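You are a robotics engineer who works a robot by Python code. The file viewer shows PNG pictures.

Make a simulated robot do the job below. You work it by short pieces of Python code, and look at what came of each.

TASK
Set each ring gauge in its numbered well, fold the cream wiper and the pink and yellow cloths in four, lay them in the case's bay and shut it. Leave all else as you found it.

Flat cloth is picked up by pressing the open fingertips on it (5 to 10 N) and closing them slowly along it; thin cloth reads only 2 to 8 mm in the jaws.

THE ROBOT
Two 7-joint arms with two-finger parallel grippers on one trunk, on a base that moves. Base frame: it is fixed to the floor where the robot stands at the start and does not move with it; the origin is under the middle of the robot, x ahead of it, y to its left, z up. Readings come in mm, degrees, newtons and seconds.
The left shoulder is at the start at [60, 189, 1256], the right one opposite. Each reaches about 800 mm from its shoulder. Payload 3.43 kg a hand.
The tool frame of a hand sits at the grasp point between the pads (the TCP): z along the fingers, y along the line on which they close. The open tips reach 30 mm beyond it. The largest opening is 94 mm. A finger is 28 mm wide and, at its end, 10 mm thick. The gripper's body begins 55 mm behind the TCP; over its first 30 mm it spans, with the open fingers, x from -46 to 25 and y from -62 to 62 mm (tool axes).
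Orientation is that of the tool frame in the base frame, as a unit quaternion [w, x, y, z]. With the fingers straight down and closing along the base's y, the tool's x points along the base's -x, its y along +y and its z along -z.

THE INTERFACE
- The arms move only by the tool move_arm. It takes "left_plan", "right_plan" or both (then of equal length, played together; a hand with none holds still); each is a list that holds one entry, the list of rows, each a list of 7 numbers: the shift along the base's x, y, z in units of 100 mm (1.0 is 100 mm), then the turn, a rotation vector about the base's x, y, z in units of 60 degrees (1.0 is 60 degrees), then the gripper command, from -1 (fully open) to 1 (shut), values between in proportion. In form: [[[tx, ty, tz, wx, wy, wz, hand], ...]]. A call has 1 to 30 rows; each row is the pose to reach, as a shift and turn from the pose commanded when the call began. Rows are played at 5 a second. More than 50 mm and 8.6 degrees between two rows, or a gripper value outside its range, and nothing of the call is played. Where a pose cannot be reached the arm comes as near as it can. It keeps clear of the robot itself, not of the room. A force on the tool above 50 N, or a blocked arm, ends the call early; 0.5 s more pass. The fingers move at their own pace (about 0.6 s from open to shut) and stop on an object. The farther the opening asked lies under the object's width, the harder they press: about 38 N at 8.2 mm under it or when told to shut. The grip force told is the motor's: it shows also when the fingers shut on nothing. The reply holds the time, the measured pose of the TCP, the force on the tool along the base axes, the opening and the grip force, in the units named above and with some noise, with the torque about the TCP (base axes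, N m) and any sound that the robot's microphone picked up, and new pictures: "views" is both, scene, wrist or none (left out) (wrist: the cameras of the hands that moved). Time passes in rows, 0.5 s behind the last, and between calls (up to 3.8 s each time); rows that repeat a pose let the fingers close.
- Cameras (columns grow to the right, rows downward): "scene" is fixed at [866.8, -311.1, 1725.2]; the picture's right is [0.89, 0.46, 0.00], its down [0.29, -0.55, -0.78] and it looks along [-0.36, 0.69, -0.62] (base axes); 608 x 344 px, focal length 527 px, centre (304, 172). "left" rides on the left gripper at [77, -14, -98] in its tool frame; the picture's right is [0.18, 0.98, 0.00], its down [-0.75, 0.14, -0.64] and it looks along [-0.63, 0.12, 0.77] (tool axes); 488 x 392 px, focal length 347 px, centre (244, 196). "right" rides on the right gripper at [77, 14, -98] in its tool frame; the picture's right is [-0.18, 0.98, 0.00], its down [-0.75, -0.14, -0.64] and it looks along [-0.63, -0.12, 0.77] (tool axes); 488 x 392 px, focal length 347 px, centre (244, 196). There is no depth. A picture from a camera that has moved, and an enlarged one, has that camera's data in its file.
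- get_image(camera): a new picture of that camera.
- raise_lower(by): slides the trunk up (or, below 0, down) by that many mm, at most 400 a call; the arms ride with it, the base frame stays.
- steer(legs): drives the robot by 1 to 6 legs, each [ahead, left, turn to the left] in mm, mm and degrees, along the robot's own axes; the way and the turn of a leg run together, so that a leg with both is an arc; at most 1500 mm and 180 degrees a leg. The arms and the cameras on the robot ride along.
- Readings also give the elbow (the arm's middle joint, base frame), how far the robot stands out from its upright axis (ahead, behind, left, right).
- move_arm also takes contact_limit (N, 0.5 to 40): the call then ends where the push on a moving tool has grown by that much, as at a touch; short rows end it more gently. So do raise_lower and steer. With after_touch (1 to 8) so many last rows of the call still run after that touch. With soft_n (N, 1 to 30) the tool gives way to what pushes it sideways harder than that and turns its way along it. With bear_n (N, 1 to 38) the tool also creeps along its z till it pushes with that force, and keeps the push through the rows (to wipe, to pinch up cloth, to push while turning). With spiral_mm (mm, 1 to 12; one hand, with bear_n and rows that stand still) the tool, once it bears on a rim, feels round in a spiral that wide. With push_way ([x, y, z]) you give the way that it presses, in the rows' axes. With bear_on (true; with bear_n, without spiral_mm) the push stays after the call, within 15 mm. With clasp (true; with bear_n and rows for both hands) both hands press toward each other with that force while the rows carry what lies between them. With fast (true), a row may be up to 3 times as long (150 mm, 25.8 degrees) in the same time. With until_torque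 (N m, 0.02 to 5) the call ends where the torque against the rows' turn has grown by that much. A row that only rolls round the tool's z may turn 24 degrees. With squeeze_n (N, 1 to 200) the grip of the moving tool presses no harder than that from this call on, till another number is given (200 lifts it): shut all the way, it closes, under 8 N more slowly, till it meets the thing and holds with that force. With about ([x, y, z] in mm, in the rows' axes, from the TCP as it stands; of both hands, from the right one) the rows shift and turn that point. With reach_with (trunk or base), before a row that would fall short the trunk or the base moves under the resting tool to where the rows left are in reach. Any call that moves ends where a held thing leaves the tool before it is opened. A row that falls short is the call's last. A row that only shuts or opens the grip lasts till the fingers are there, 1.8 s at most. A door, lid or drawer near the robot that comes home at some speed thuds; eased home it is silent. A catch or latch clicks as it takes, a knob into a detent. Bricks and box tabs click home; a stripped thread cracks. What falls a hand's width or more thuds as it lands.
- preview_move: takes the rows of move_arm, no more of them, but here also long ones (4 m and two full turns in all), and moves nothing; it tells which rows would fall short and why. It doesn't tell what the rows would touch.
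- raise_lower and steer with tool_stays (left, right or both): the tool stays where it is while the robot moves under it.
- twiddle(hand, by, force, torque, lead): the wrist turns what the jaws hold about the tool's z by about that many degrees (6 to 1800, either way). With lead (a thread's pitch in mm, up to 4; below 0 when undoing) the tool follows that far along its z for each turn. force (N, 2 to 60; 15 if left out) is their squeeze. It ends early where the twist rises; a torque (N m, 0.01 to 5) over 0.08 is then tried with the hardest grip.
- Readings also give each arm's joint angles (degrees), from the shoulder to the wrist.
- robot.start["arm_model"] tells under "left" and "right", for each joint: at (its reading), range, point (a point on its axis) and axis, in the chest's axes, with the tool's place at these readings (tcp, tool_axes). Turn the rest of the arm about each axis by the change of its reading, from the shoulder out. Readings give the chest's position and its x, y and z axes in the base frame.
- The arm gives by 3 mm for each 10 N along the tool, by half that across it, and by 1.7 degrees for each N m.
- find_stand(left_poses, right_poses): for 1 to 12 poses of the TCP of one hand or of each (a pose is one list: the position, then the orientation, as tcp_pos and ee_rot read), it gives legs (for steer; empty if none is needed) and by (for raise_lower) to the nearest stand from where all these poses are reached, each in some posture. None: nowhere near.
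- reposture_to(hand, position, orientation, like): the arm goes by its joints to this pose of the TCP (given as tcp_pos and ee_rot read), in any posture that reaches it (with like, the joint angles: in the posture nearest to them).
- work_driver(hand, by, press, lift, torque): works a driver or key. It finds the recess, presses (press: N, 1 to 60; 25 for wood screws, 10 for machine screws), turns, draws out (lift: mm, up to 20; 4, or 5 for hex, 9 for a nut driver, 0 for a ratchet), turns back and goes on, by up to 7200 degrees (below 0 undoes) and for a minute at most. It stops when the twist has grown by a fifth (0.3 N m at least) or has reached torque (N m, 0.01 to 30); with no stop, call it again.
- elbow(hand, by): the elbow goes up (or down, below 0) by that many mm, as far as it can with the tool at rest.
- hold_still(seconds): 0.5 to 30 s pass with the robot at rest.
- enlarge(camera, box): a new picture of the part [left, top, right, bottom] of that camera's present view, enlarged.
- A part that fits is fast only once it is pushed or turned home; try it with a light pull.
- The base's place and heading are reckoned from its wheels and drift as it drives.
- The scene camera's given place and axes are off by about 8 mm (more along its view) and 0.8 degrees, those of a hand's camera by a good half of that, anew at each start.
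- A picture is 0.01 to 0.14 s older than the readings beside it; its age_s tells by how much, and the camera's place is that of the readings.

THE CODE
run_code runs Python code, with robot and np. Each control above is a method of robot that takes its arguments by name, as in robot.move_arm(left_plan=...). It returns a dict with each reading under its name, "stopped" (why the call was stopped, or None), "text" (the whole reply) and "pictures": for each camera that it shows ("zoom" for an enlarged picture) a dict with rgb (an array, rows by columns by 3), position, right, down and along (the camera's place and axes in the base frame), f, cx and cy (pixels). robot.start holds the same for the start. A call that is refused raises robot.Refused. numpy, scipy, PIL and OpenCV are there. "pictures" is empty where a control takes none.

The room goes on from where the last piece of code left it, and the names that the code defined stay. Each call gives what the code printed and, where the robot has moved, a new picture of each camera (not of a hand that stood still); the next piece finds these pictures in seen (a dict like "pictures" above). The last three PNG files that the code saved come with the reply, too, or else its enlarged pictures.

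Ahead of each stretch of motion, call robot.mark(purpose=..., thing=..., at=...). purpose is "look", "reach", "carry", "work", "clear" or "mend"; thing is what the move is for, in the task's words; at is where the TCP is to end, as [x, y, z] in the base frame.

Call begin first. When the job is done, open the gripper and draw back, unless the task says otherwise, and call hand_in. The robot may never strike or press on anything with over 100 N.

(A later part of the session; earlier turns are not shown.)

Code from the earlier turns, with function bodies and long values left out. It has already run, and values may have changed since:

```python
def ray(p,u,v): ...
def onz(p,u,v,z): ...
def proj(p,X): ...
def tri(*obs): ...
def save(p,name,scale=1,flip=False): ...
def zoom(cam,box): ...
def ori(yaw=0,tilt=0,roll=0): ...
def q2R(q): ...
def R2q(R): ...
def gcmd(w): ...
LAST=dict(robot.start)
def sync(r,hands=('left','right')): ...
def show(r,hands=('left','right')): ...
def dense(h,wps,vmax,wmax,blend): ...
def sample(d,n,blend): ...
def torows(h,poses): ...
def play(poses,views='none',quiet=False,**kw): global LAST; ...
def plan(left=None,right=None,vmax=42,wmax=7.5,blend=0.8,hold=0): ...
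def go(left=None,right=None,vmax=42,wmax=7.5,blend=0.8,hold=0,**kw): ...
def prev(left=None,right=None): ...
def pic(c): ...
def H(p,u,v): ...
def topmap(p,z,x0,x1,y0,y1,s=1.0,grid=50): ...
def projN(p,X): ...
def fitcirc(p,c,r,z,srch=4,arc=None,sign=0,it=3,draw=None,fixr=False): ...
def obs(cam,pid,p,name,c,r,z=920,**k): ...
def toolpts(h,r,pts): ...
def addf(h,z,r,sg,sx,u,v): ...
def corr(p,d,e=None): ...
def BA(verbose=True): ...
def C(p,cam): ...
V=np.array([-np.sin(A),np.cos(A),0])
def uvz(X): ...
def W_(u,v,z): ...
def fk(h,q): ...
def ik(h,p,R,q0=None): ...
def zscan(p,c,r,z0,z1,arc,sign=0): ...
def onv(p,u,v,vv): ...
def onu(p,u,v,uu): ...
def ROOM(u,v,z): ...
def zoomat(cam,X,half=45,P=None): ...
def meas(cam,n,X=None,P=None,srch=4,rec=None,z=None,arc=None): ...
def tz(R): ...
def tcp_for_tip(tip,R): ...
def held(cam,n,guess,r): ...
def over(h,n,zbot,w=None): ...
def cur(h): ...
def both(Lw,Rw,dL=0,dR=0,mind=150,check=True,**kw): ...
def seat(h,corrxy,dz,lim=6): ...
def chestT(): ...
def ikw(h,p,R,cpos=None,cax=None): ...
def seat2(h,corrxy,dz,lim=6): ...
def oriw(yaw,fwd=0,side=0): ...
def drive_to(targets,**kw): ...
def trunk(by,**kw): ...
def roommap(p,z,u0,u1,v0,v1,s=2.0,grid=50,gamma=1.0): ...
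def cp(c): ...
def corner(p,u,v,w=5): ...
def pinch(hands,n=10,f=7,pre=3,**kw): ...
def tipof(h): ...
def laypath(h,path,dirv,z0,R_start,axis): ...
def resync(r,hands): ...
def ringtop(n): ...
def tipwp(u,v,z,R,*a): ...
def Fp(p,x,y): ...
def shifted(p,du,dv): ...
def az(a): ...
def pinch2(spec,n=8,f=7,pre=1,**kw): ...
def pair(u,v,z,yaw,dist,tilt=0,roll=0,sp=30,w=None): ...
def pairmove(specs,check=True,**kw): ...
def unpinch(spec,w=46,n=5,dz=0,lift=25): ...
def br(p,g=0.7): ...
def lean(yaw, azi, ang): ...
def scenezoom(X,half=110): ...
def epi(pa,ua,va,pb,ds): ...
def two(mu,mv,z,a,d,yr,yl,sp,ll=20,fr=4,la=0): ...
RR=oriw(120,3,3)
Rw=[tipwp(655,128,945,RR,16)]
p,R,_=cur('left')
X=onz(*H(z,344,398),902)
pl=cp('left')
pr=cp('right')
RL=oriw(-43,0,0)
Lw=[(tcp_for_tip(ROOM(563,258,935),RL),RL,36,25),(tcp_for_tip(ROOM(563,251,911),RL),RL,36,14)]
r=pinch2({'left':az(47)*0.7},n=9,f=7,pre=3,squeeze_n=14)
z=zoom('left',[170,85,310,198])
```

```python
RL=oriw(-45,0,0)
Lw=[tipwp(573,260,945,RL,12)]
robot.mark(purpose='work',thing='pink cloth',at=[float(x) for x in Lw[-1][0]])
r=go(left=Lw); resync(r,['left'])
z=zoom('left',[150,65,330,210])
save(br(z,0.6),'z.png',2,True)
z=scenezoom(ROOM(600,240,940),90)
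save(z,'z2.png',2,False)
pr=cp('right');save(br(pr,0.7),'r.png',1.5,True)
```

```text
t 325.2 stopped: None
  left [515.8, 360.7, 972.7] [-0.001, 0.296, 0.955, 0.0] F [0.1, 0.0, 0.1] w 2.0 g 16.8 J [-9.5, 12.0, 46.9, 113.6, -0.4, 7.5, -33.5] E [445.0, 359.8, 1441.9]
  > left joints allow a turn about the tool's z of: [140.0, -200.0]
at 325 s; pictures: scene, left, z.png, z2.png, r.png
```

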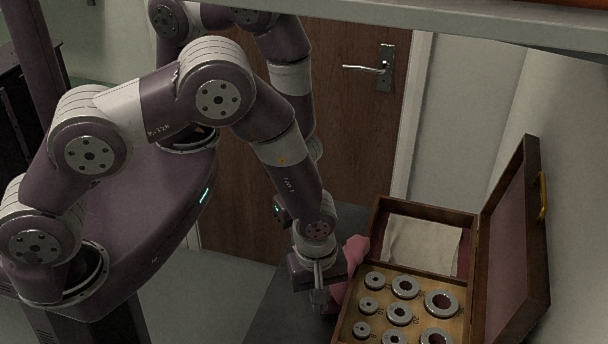

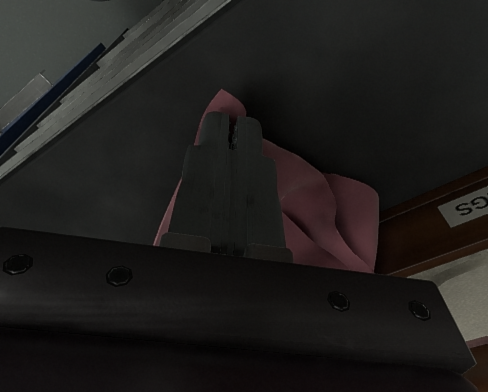

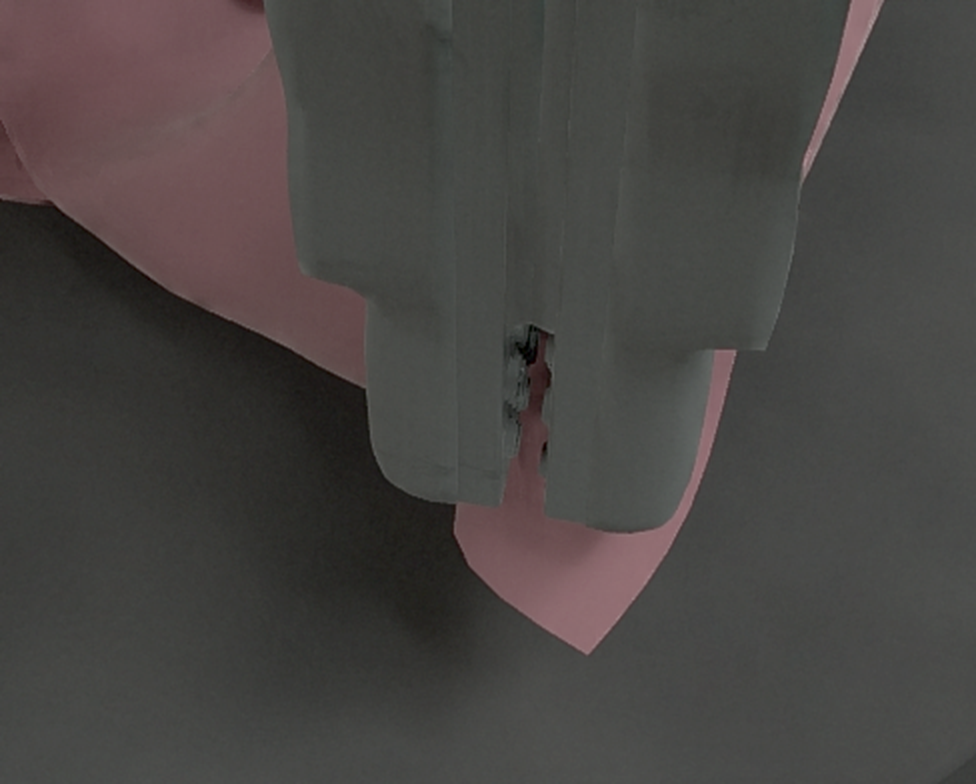

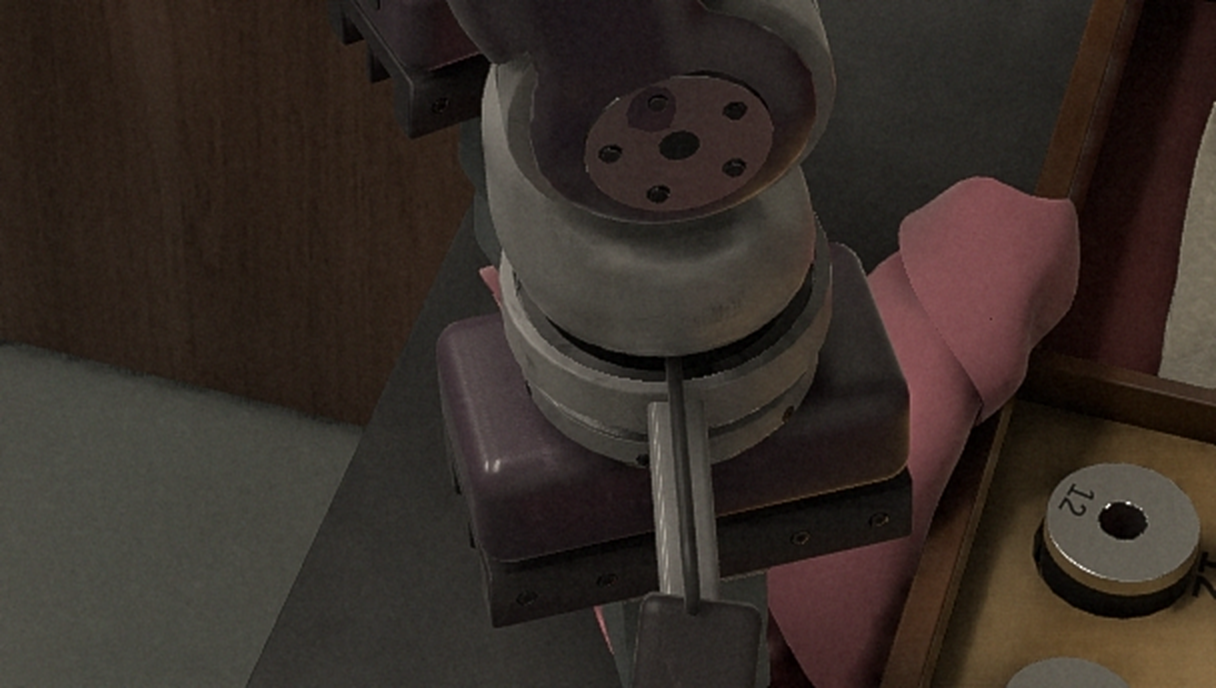

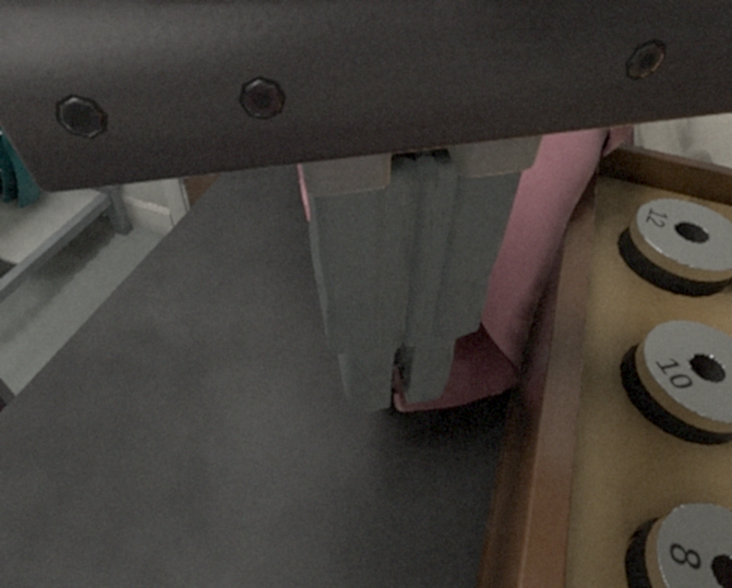

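```python
def two2(mu,mv,z,a,d,sp,fwd=0,dyl=0,dyr=0,side=0):
    e=az(a); m=ROOM(mu,mv,z)
    RR=oriw(a+dyr,fwd,side); RL=oriw(a-180+dyl,fwd,-side)
    return (tcp_for_tip(m+e*d/2,RL),RL,None,sp),(tcp_for_tip(m-e*d/2,RR),RR,None,sp)
S=[two2(606,215,1010,112,165,24,dyl=10),two2(590,285,1140,90,178,30,fwd=4)]
robot.mark(purpose='work',thing='pink cloth',at=[float(x) for x in S[-1][1][0]])
r=both([s[0] for s in S],[s[1] for s in S],mind=150,views='none')
ps=cp('scene'); pl=cp('left'); pr=cp('right')
z=scenezoom(ROOM(590,290,1030),140)
save(z,'z.png',2,False); save(br(pr,0.7),'r.png',1.5,True); save(br(pl,0.8),'l.png',1.5,True)
```

```text
gap [157, 159, 161, 163, 164, 166, 168, 172, 176, 177]
t 327.7 stopped: None
  left [509.9, 475.2, 1169.6] [0.019, 0.637, 0.77, 0.027] F [0.1, -0.4, -0.1] w 2.0 g 15.7 J [15.5, -7.4, 19.7, 123.2, 0.9, 40.6, -104.3] E [301.0, 382.2, 1543.9]
  right [541.6, 298.6, 1167.0] [-0.024, 0.769, -0.639, 0.022] F [-0.1, 0.6, -0.3] w 3.3 g 9.5 J [-46.5, 12.0, 16.9, 100.1, -3.7, 48.5, -42.7] E [395.9, 104.8, 1516.0]
  > left joints allow a turn about the tool's z of: [60.0, -270.0]
  > right joints allow a turn about the tool's z of: [210.0, -130.0]
at 328 s; pictures: scene, right, left, z.png, r.png, l.png
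```

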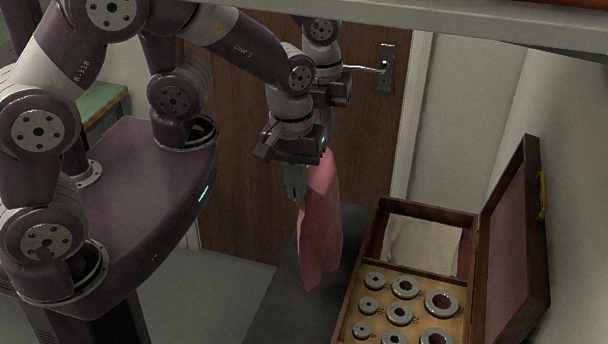

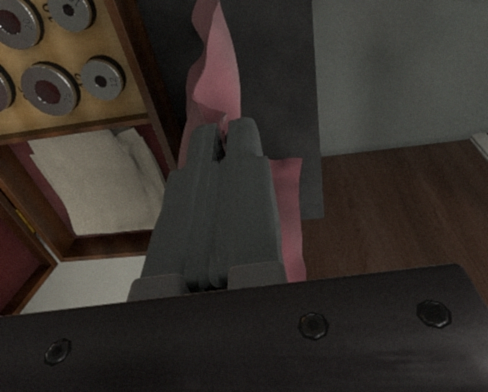

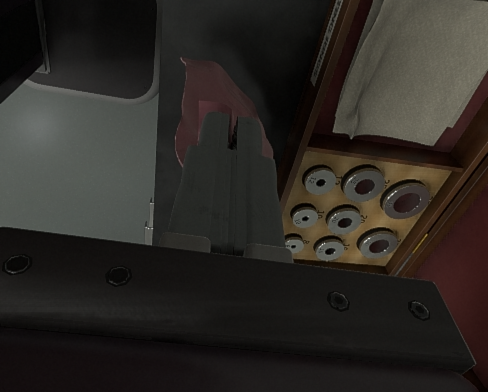

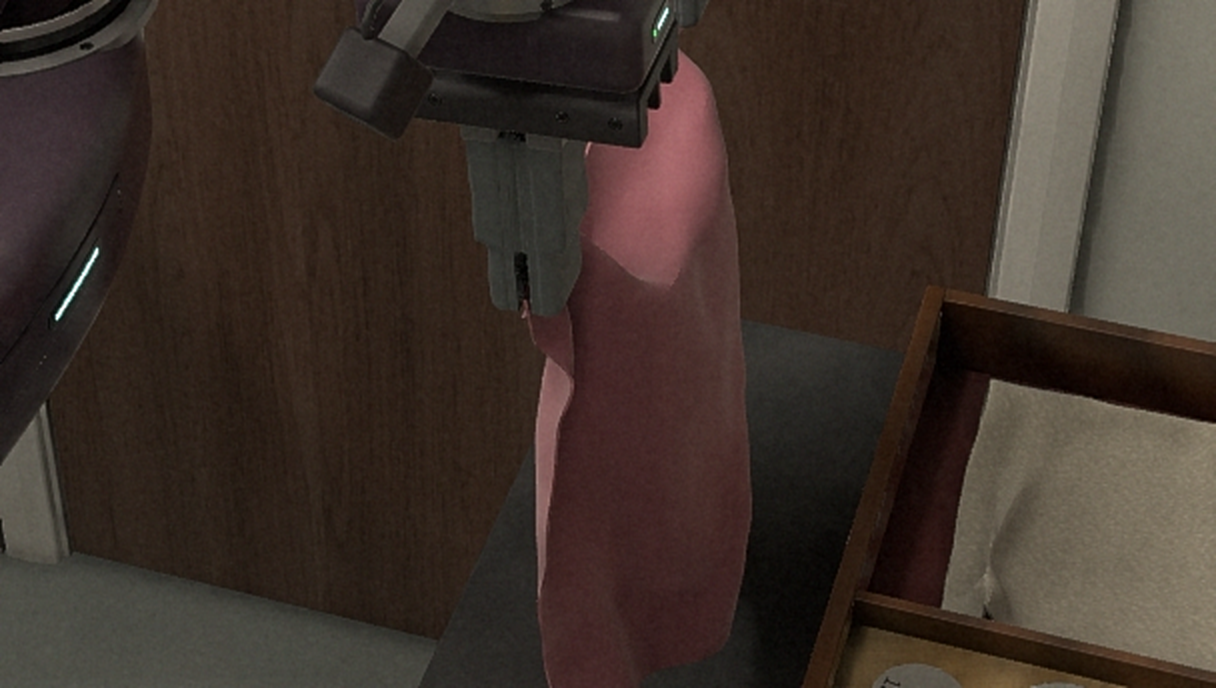

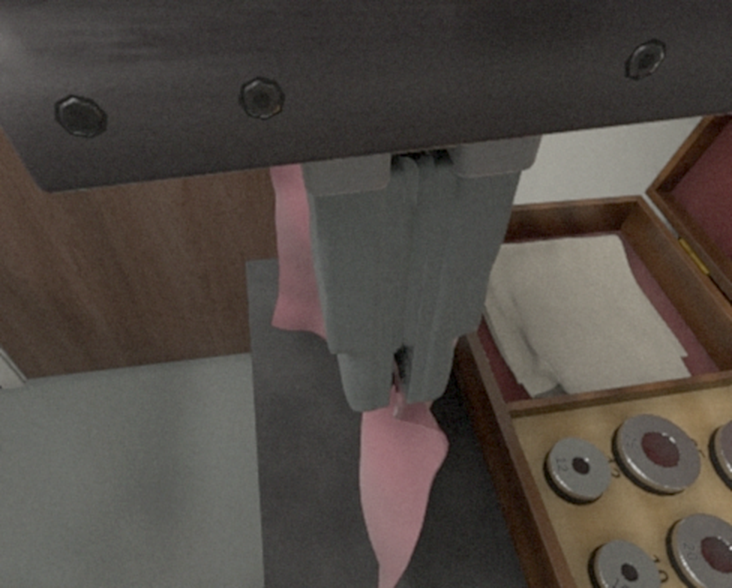

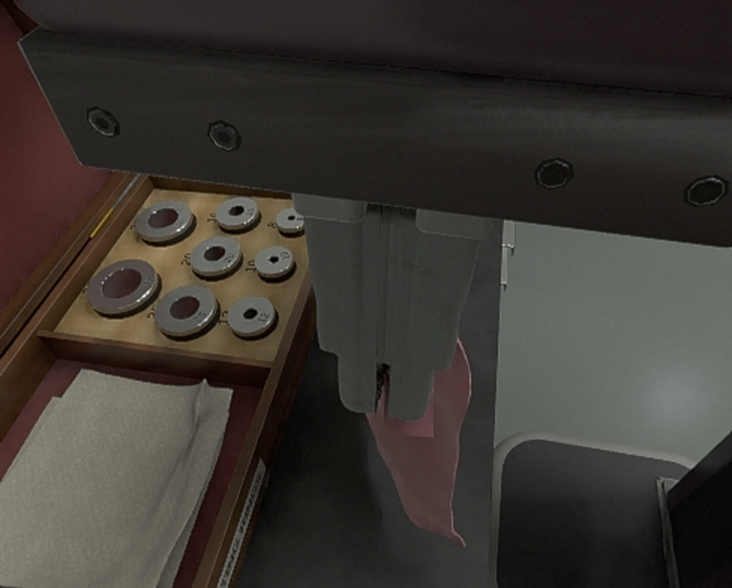

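```python
z=scenezoom(ROOM(590,290,1000),165)
save(br(z,0.75),'z.png',2,False)
zr=zoom('right',[130,0,350,177]); save(br(zr,0.7),'zr.png',2,True)
zl=zoom('left',[130,20,330,180]); save(br(zl,0.6),'zl.png',2,True)
X,e=tri(Fp(pr,273/1.5*2,325/1.5*2),Fp(pl,466/1.5*2,546/1.5*2)); print('left bottom',uvz(X),e)
```

```text
left bottom [554.4  362.39 937.48] [1.2, 1.2]
at 332 s; pictures: z.png, zr.png, zl.png
```

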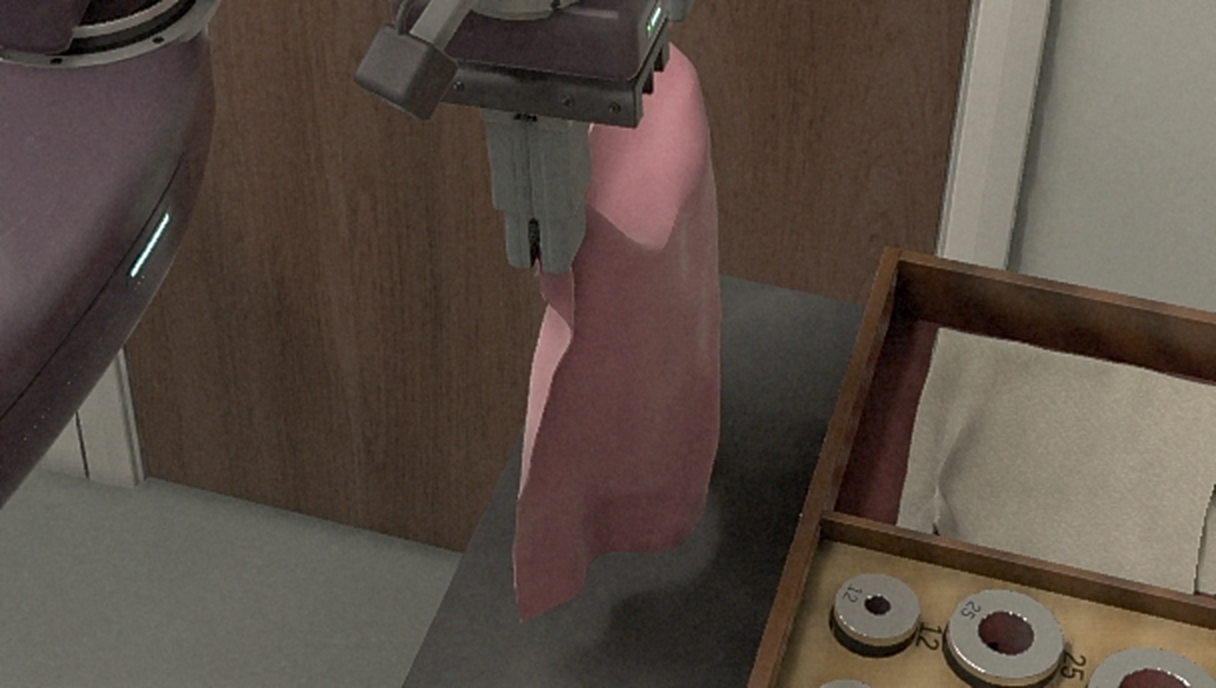

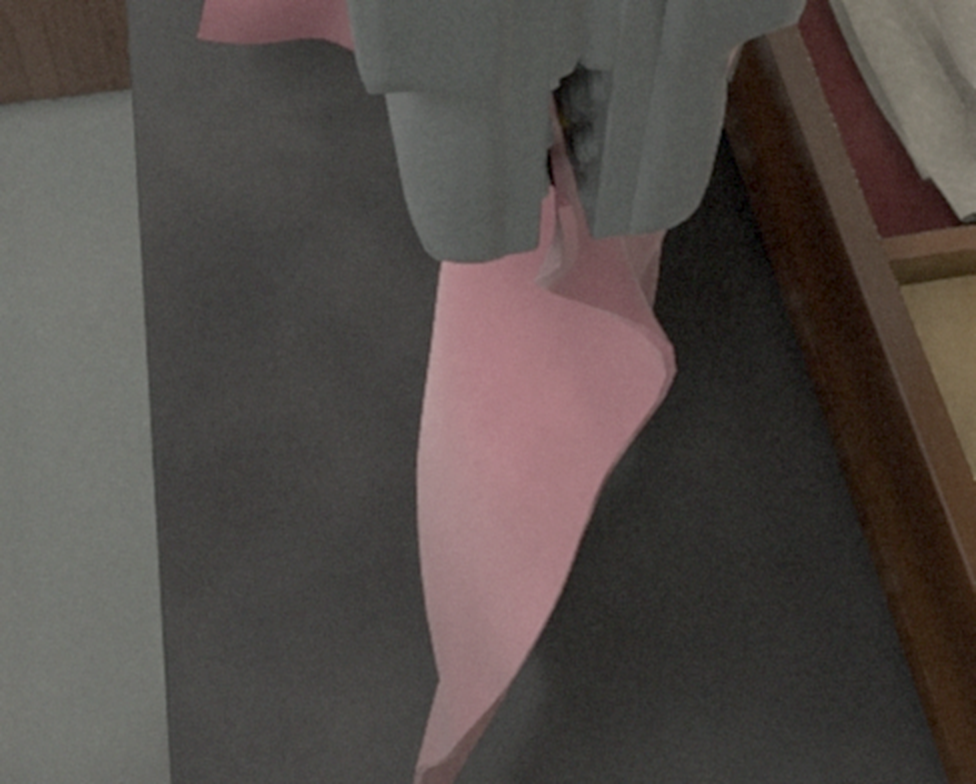

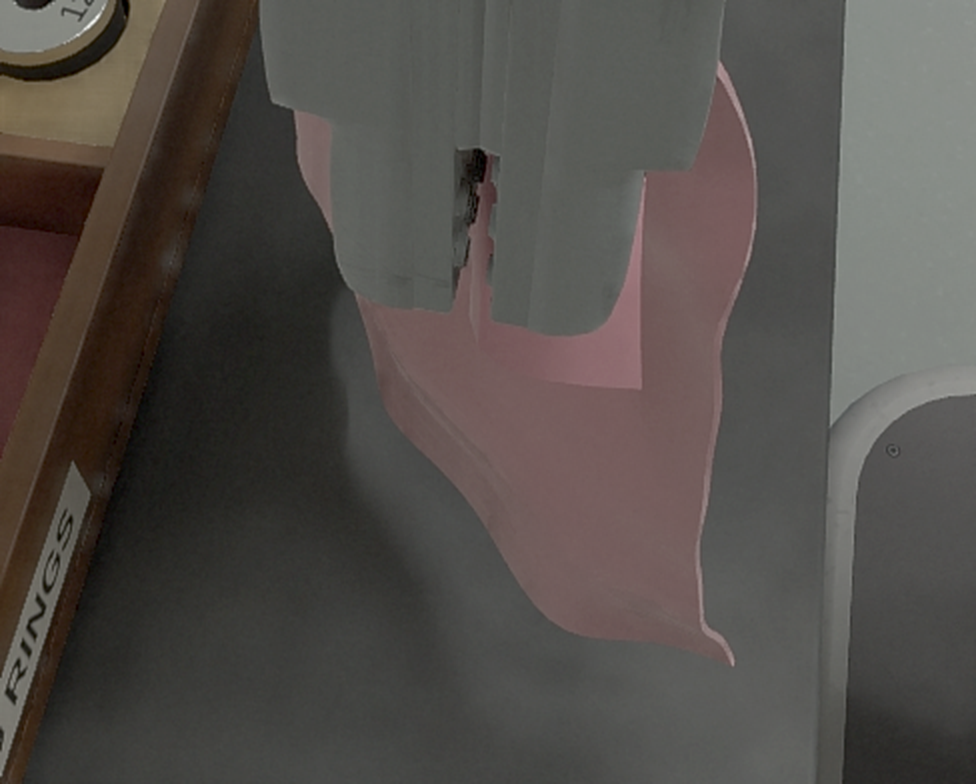

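```python
p,R,w=cur('left')
robot.mark(purpose='work',thing='pink cloth',at=[float(x) for x in p+40*V])
r=play({'left':[(p+V*4*(i+1),R,w) for i in range(10)]},contact_limit=2.0)
print(uvz(tipof('left')),uvz(tipof('right')))
ps=cp('scene'); pl=cp('left'); pr=cp('right')
z=scenezoom(ROOM(590,290,1000),165)
save(br(z,0.75),'z.png',2,False); save(br(pr,0.7),'r.png',1.5,True); save(br(pl,0.8),'l.png',1.5,True)
```

```text
t 334.2 stopped: None
  left [502.6, 515.1, 1170.1] [0.02, 0.64, 0.768, 0.027] F [0.2, -0.2, 0.1] w 2.0 g 16.4 J [23.7, -5.1, 19.5, 120.6, 1.8, 41.4, -113.6] E [307.0, 393.9, 1542.1]
  > left joints allow a turn about the tool's z of: [50.0, -280.0]
[ 590.  414. 1140.] [ 590.  196. 1140.]
at 334 s; pictures: scene, left, z.png, r.png, l.png
```

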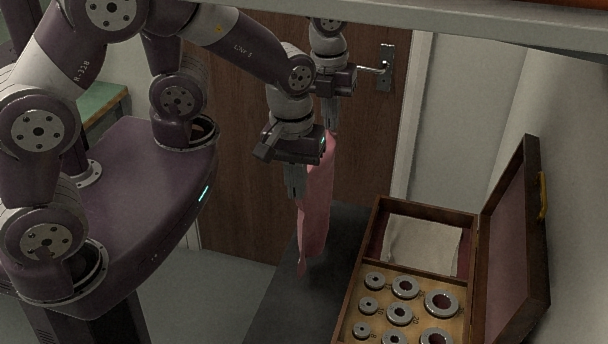

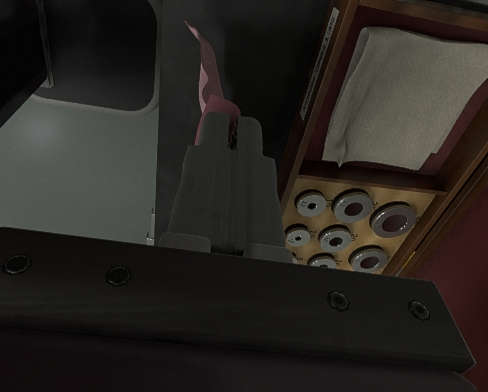

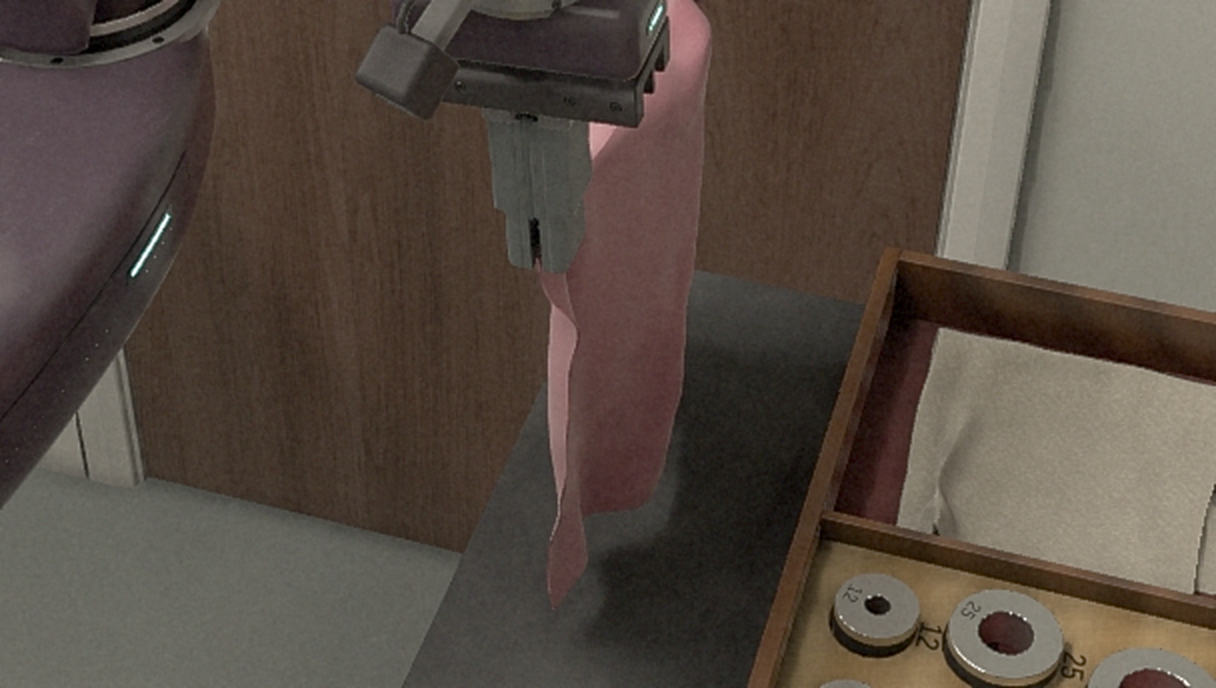

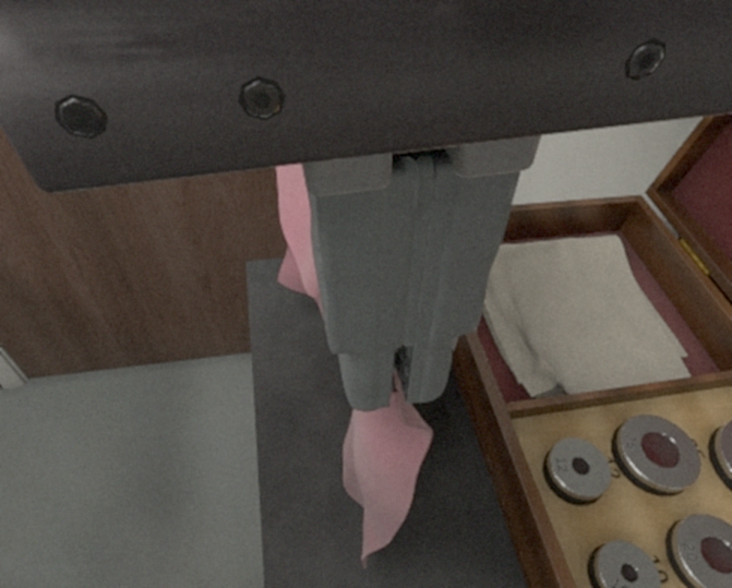

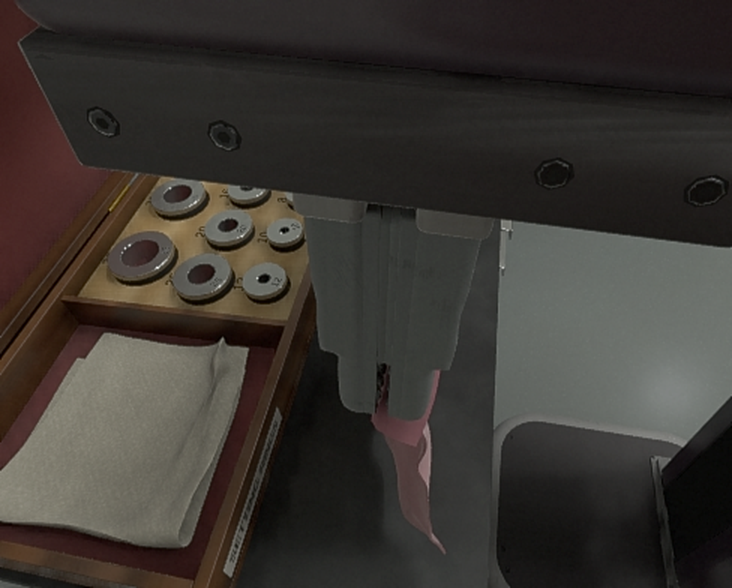

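```python
F15=lambda p,x,y: Fp(p,x/1.5*2,y/1.5*2)
A,e=tri(F15(pr,278,282),F15(pl,445,553)); print('left bottom',uvz(A),e)
B,e=tri(F15(pr,364,567),H(z,554,608)); print('right bottom',uvz(B),e, np.linalg.norm(A-B))
print(LAST['right_ft_force'],LAST['left_ft_force'])
zr=zoom('right',[170,80,300,184]); save(br(zr,0.7),'zr.png',2,True)
z2=scenezoom(ROOM(590,200,1125),50); save(br(z2,0.7),'z2.png',2,False)
```

```text
left bottom [563.75 407.91 934.44] [1.2, 1.2]
right bottom [594.58 190.51 921.41] [0.3, 0.3] 219.96119879474608
[-0.4, -0.1, -0.1] [0.2, -0.2, 0.1]
at 337 s; pictures: zr.png, z2.png
```

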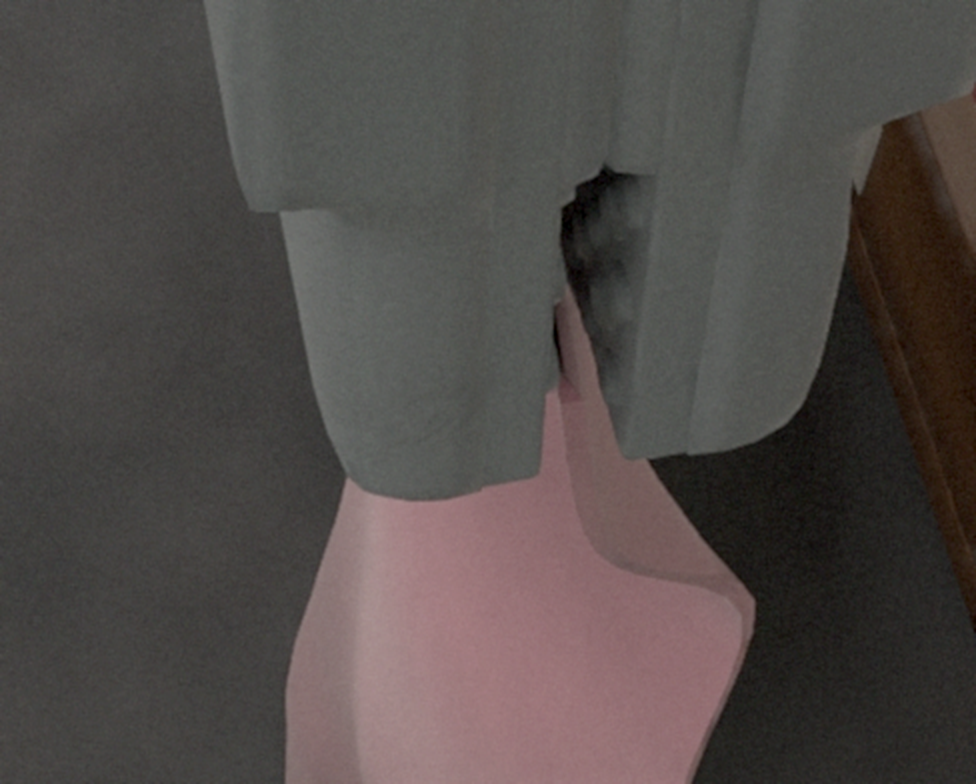

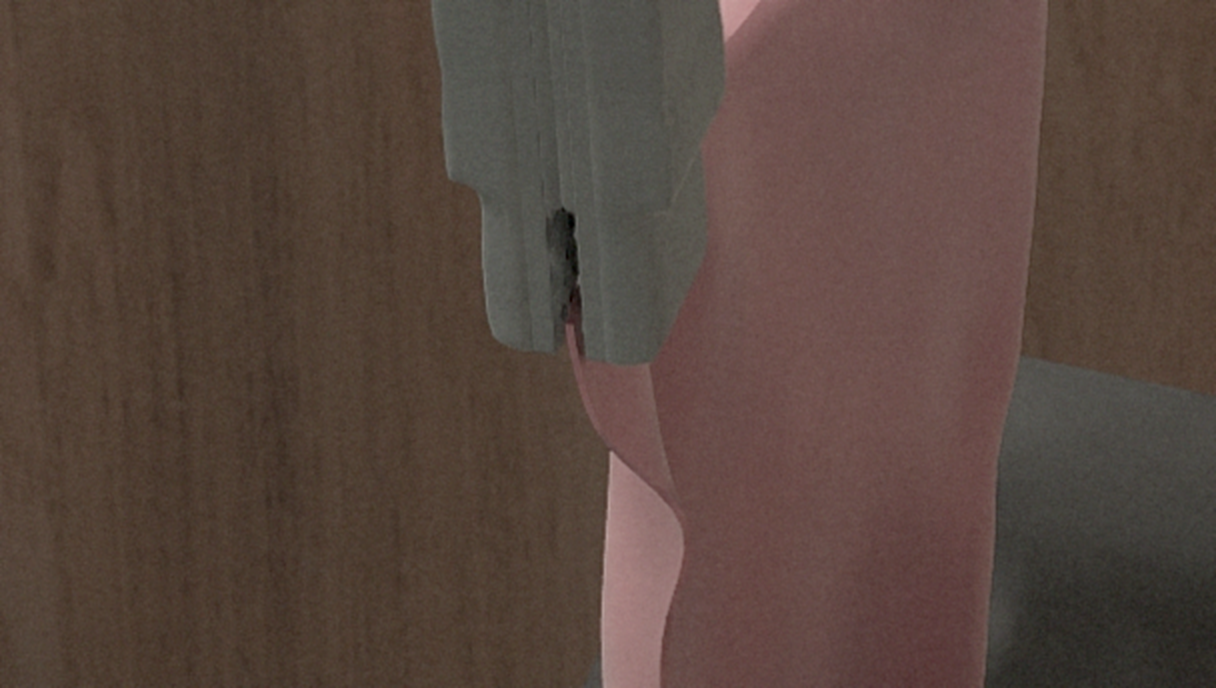

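```python
S=[two2(522,345,1132,90,221,26,fwd=2),two2(503,357,1088,90,221,22,fwd=0),two2(522,357,1045,90,221,22),two2(595,357,1012,90,221,24),two2(672,357,1008,90,221,18,fwd=3)]
robot.mark(purpose='work',thing='pink cloth',at=[float(x) for x in S[-1][1][0]])
r=both([s[0] for s in S],[s[1] for s in S],mind=150,views='none')
ps=cp('scene'); pl=cp('left'); pr=cp('right')
z=scenezoom(ROOM(610,350,950),130)
save(br(z,0.75),'z.png',2,False); save(br(pr,0.7),'r.png',2,True); save(br(pl,0.8),'l.png',2,True)
```

```text
gap [218, 218, 219, 220, 220, 220, 220, 221, 221, 221, 221, 221, 221, 221, 221, 221, 221]
t 340.9 stopped: None
  left [574.5, 582.5, 1038.1] [0.015, 0.638, 0.77, 0.018] F [0.0, -0.1, 0.2] w 2.0 g 16.5 J [26.3, 23.2, 27.0, 99.2, 2.3, 28.0, -116.5] E [427.1, 482.0, 1460.0]
  right [614.6, 363.9, 1035.0] [-0.016, 0.768, -0.641, 0.017] F [-0.4, 0.2, -0.1] w 2.9 g 10.3 J [-43.4, 40.6, 18.3, 77.3, -3.0, 42.1, -45.7] E [474.0, 193.0, 1411.9]
  > left joints allow a turn about the tool's z of: [50.0, -290.0]
  > right joints allow a turn about the tool's z of: [210.0, -120.0]
at 341 s; pictures: scene, right, left, z.png, r.png, l.png
```

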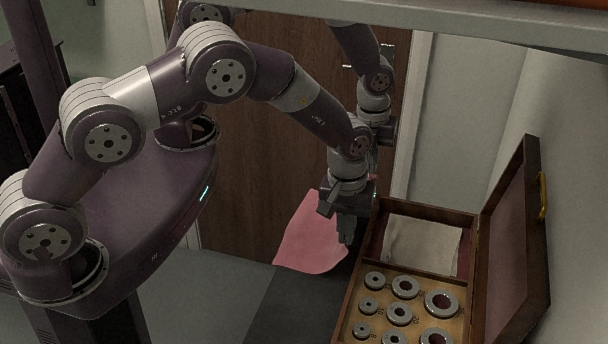

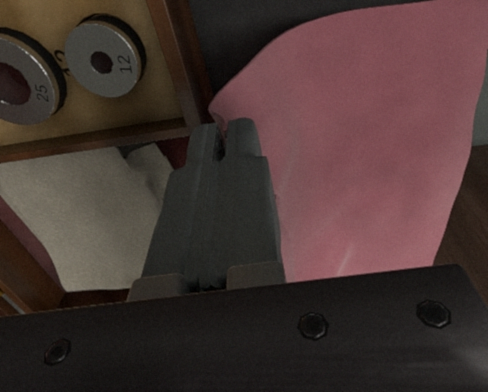

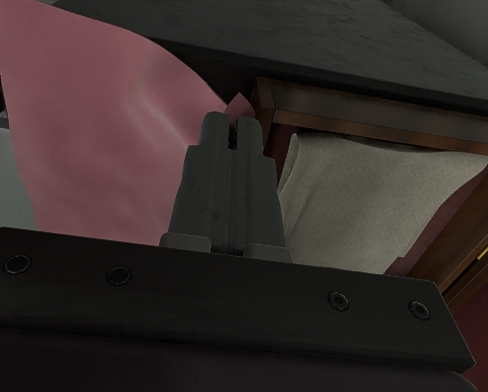

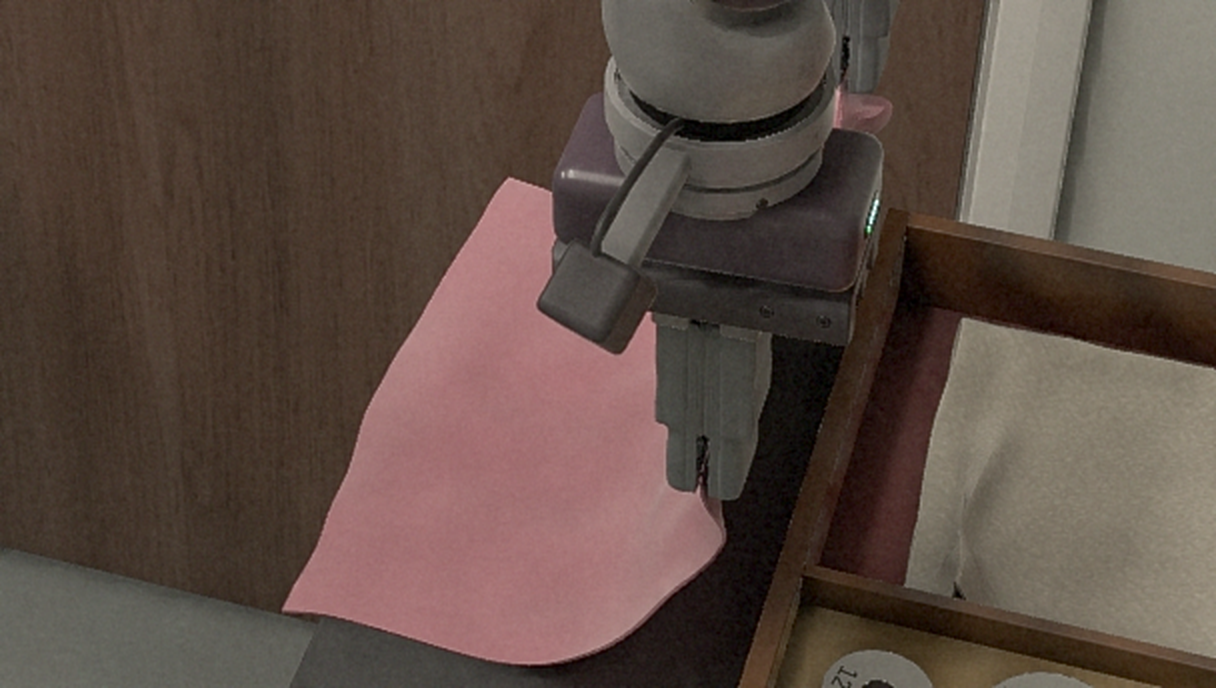

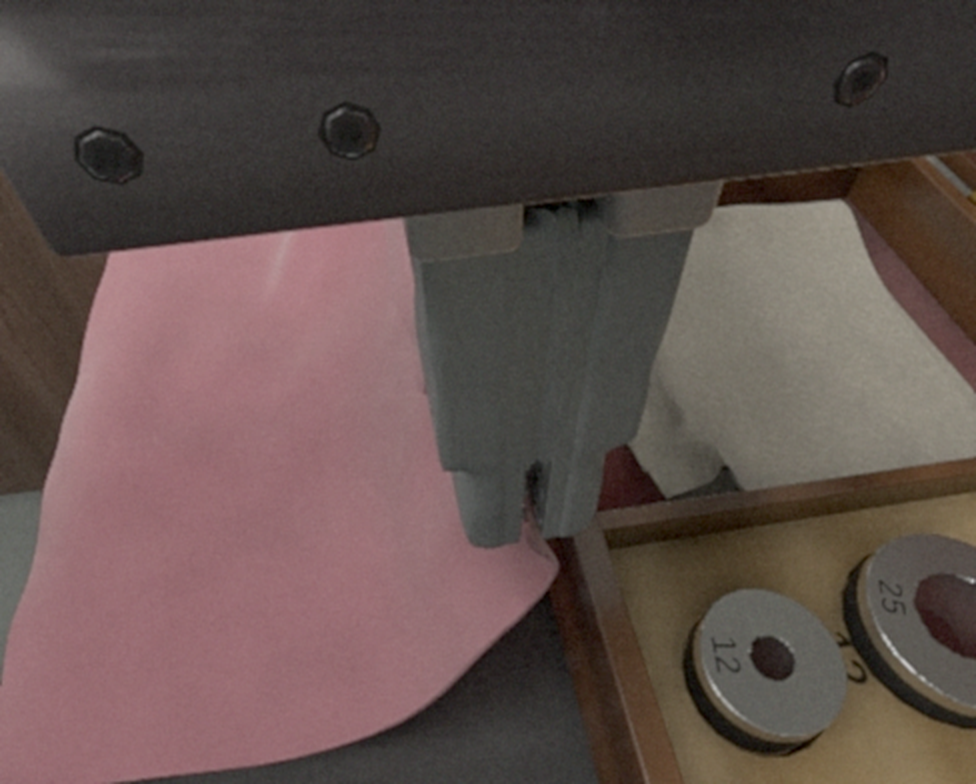

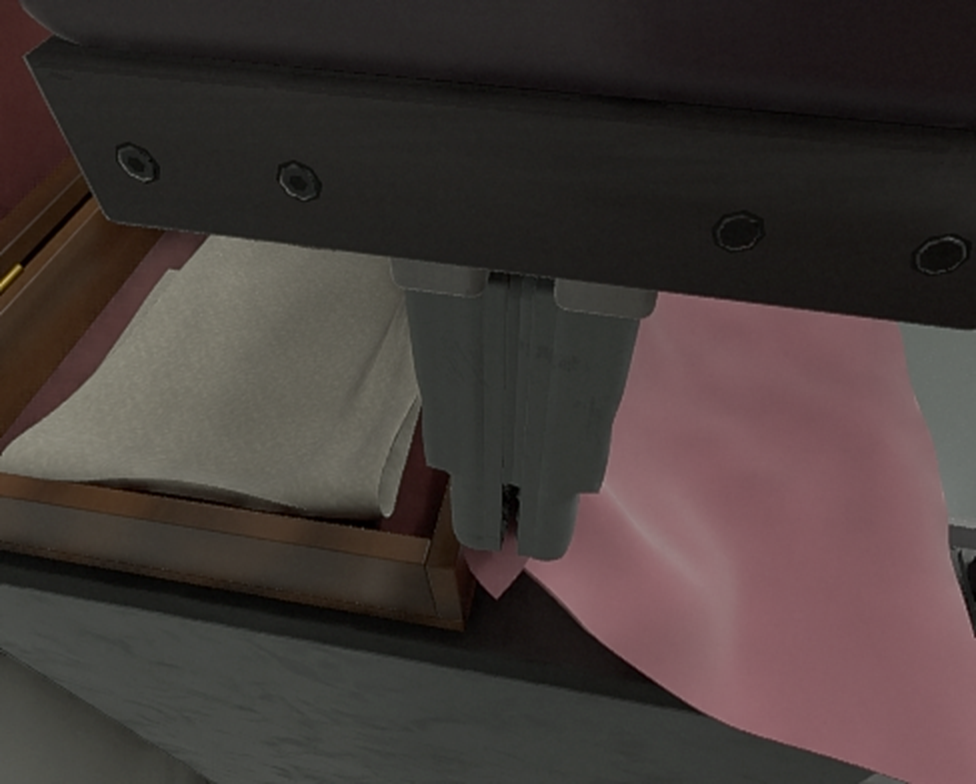

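```python
save(roommap(br(pl,0.7) if False else pl,901,490,760,330,540,3.0,25,0.6),'m.png',1,False)
save(roommap(pr,901,490,760,190,420,3.0,25,0.7),'m2.png',1,False)
save(roommap(z,901,490,760,190,540,2.5,25,0.7),'m3.png',1,False)
```

```text
at 341 s; pictures: m.png, m2.png, m3.png
```

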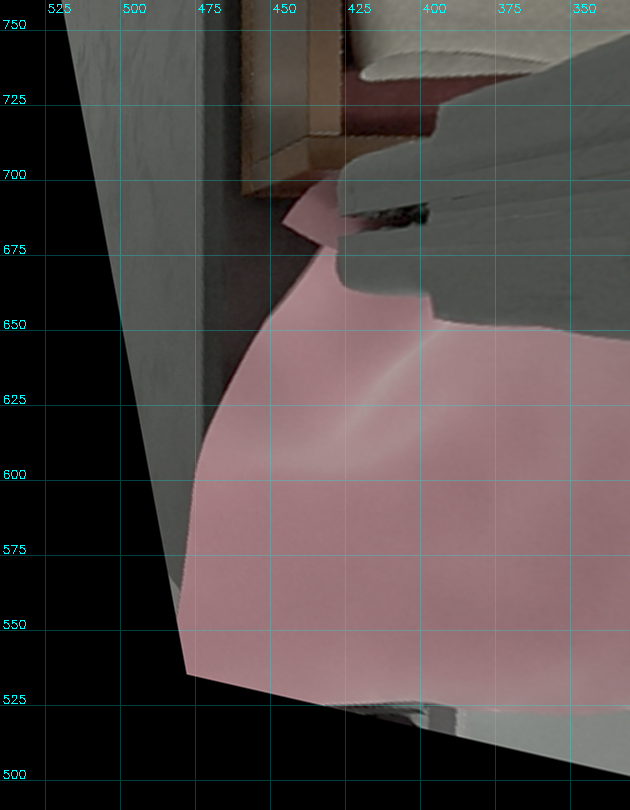

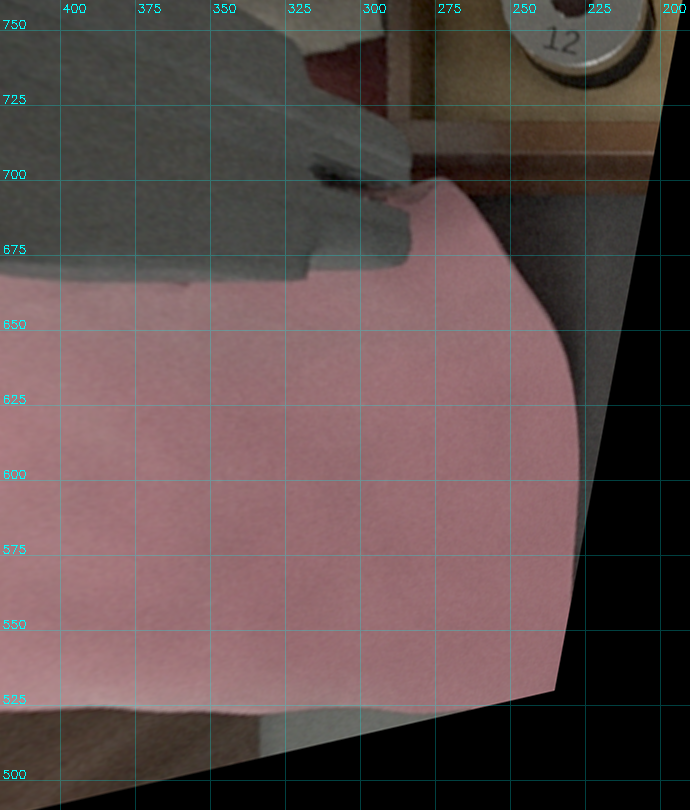

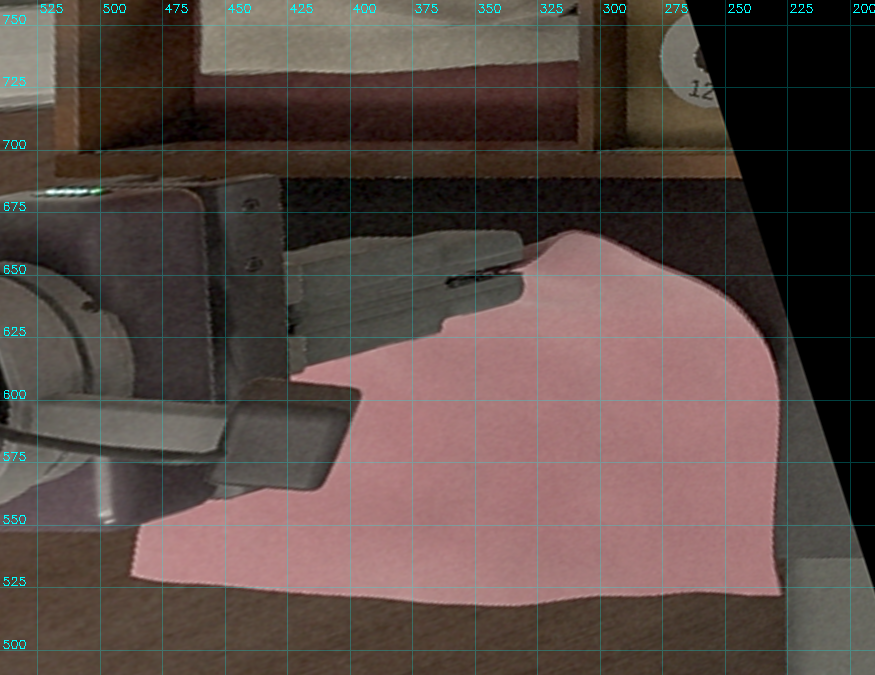

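```python
S=[two2(697,378,1006,90,221,12,fwd=8)]
robot.mark(purpose='work',thing='pink cloth',at=[float(x) for x in ROOM(600,265,985)])
S+=[two2(652,378,1001,90,221,18,fwd=14),two2(608,378,978,90,221,18,fwd=12),two2(596,378,950,90,221,12,fwd=8)]
r=both([s[0] for s in S],[s[1] for s in S],mind=150,views='none')
ps=cp('scene'); pl=cp('left'); pr=cp('right')
z=scenezoom(ROOM(610,370,930),130)
save(br(z,0.75),'z.png',2,False)
save(roommap(pl,901,490,760,350,560,3.0,25,0.6),'m.png',1,False)
save(roommap(pr,901,490,760,190,420,3.0,25,0.7),'m2.png',1,False)
```

```text
gap [221, 221, 221, 221, 221, 221, 220, 221, 221, 220, 220, 221]
t 344.0 stopped: None
  left [492.2, 588.7, 979.3] [0.045, 0.638, 0.767, 0.055] F [0.2, -0.1, -0.1] w 2.0 g 15.9 J [37.9, 12.9, 49.5, 101.6, 27.3, 10.3, -153.0] E [389.1, 503.0, 1434.0]
  right [532.3, 369.5, 976.7] [-0.052, 0.765, -0.641, 0.045] F [-0.7, 0.2, 0.2] w 2.9 g 10.7 J [-54.4, 37.4, 27.4, 85.8, -15.1, 25.4, -23.3] E [430.9, 217.1, 1399.0]
  > left joints allow a turn about the tool's z of: [30.0, -360.0]
  > right joints allow a turn about the tool's z of: [200.0, -150.0]
at 344 s; pictures: scene, right, left, z.png, m.png, m2.png
```

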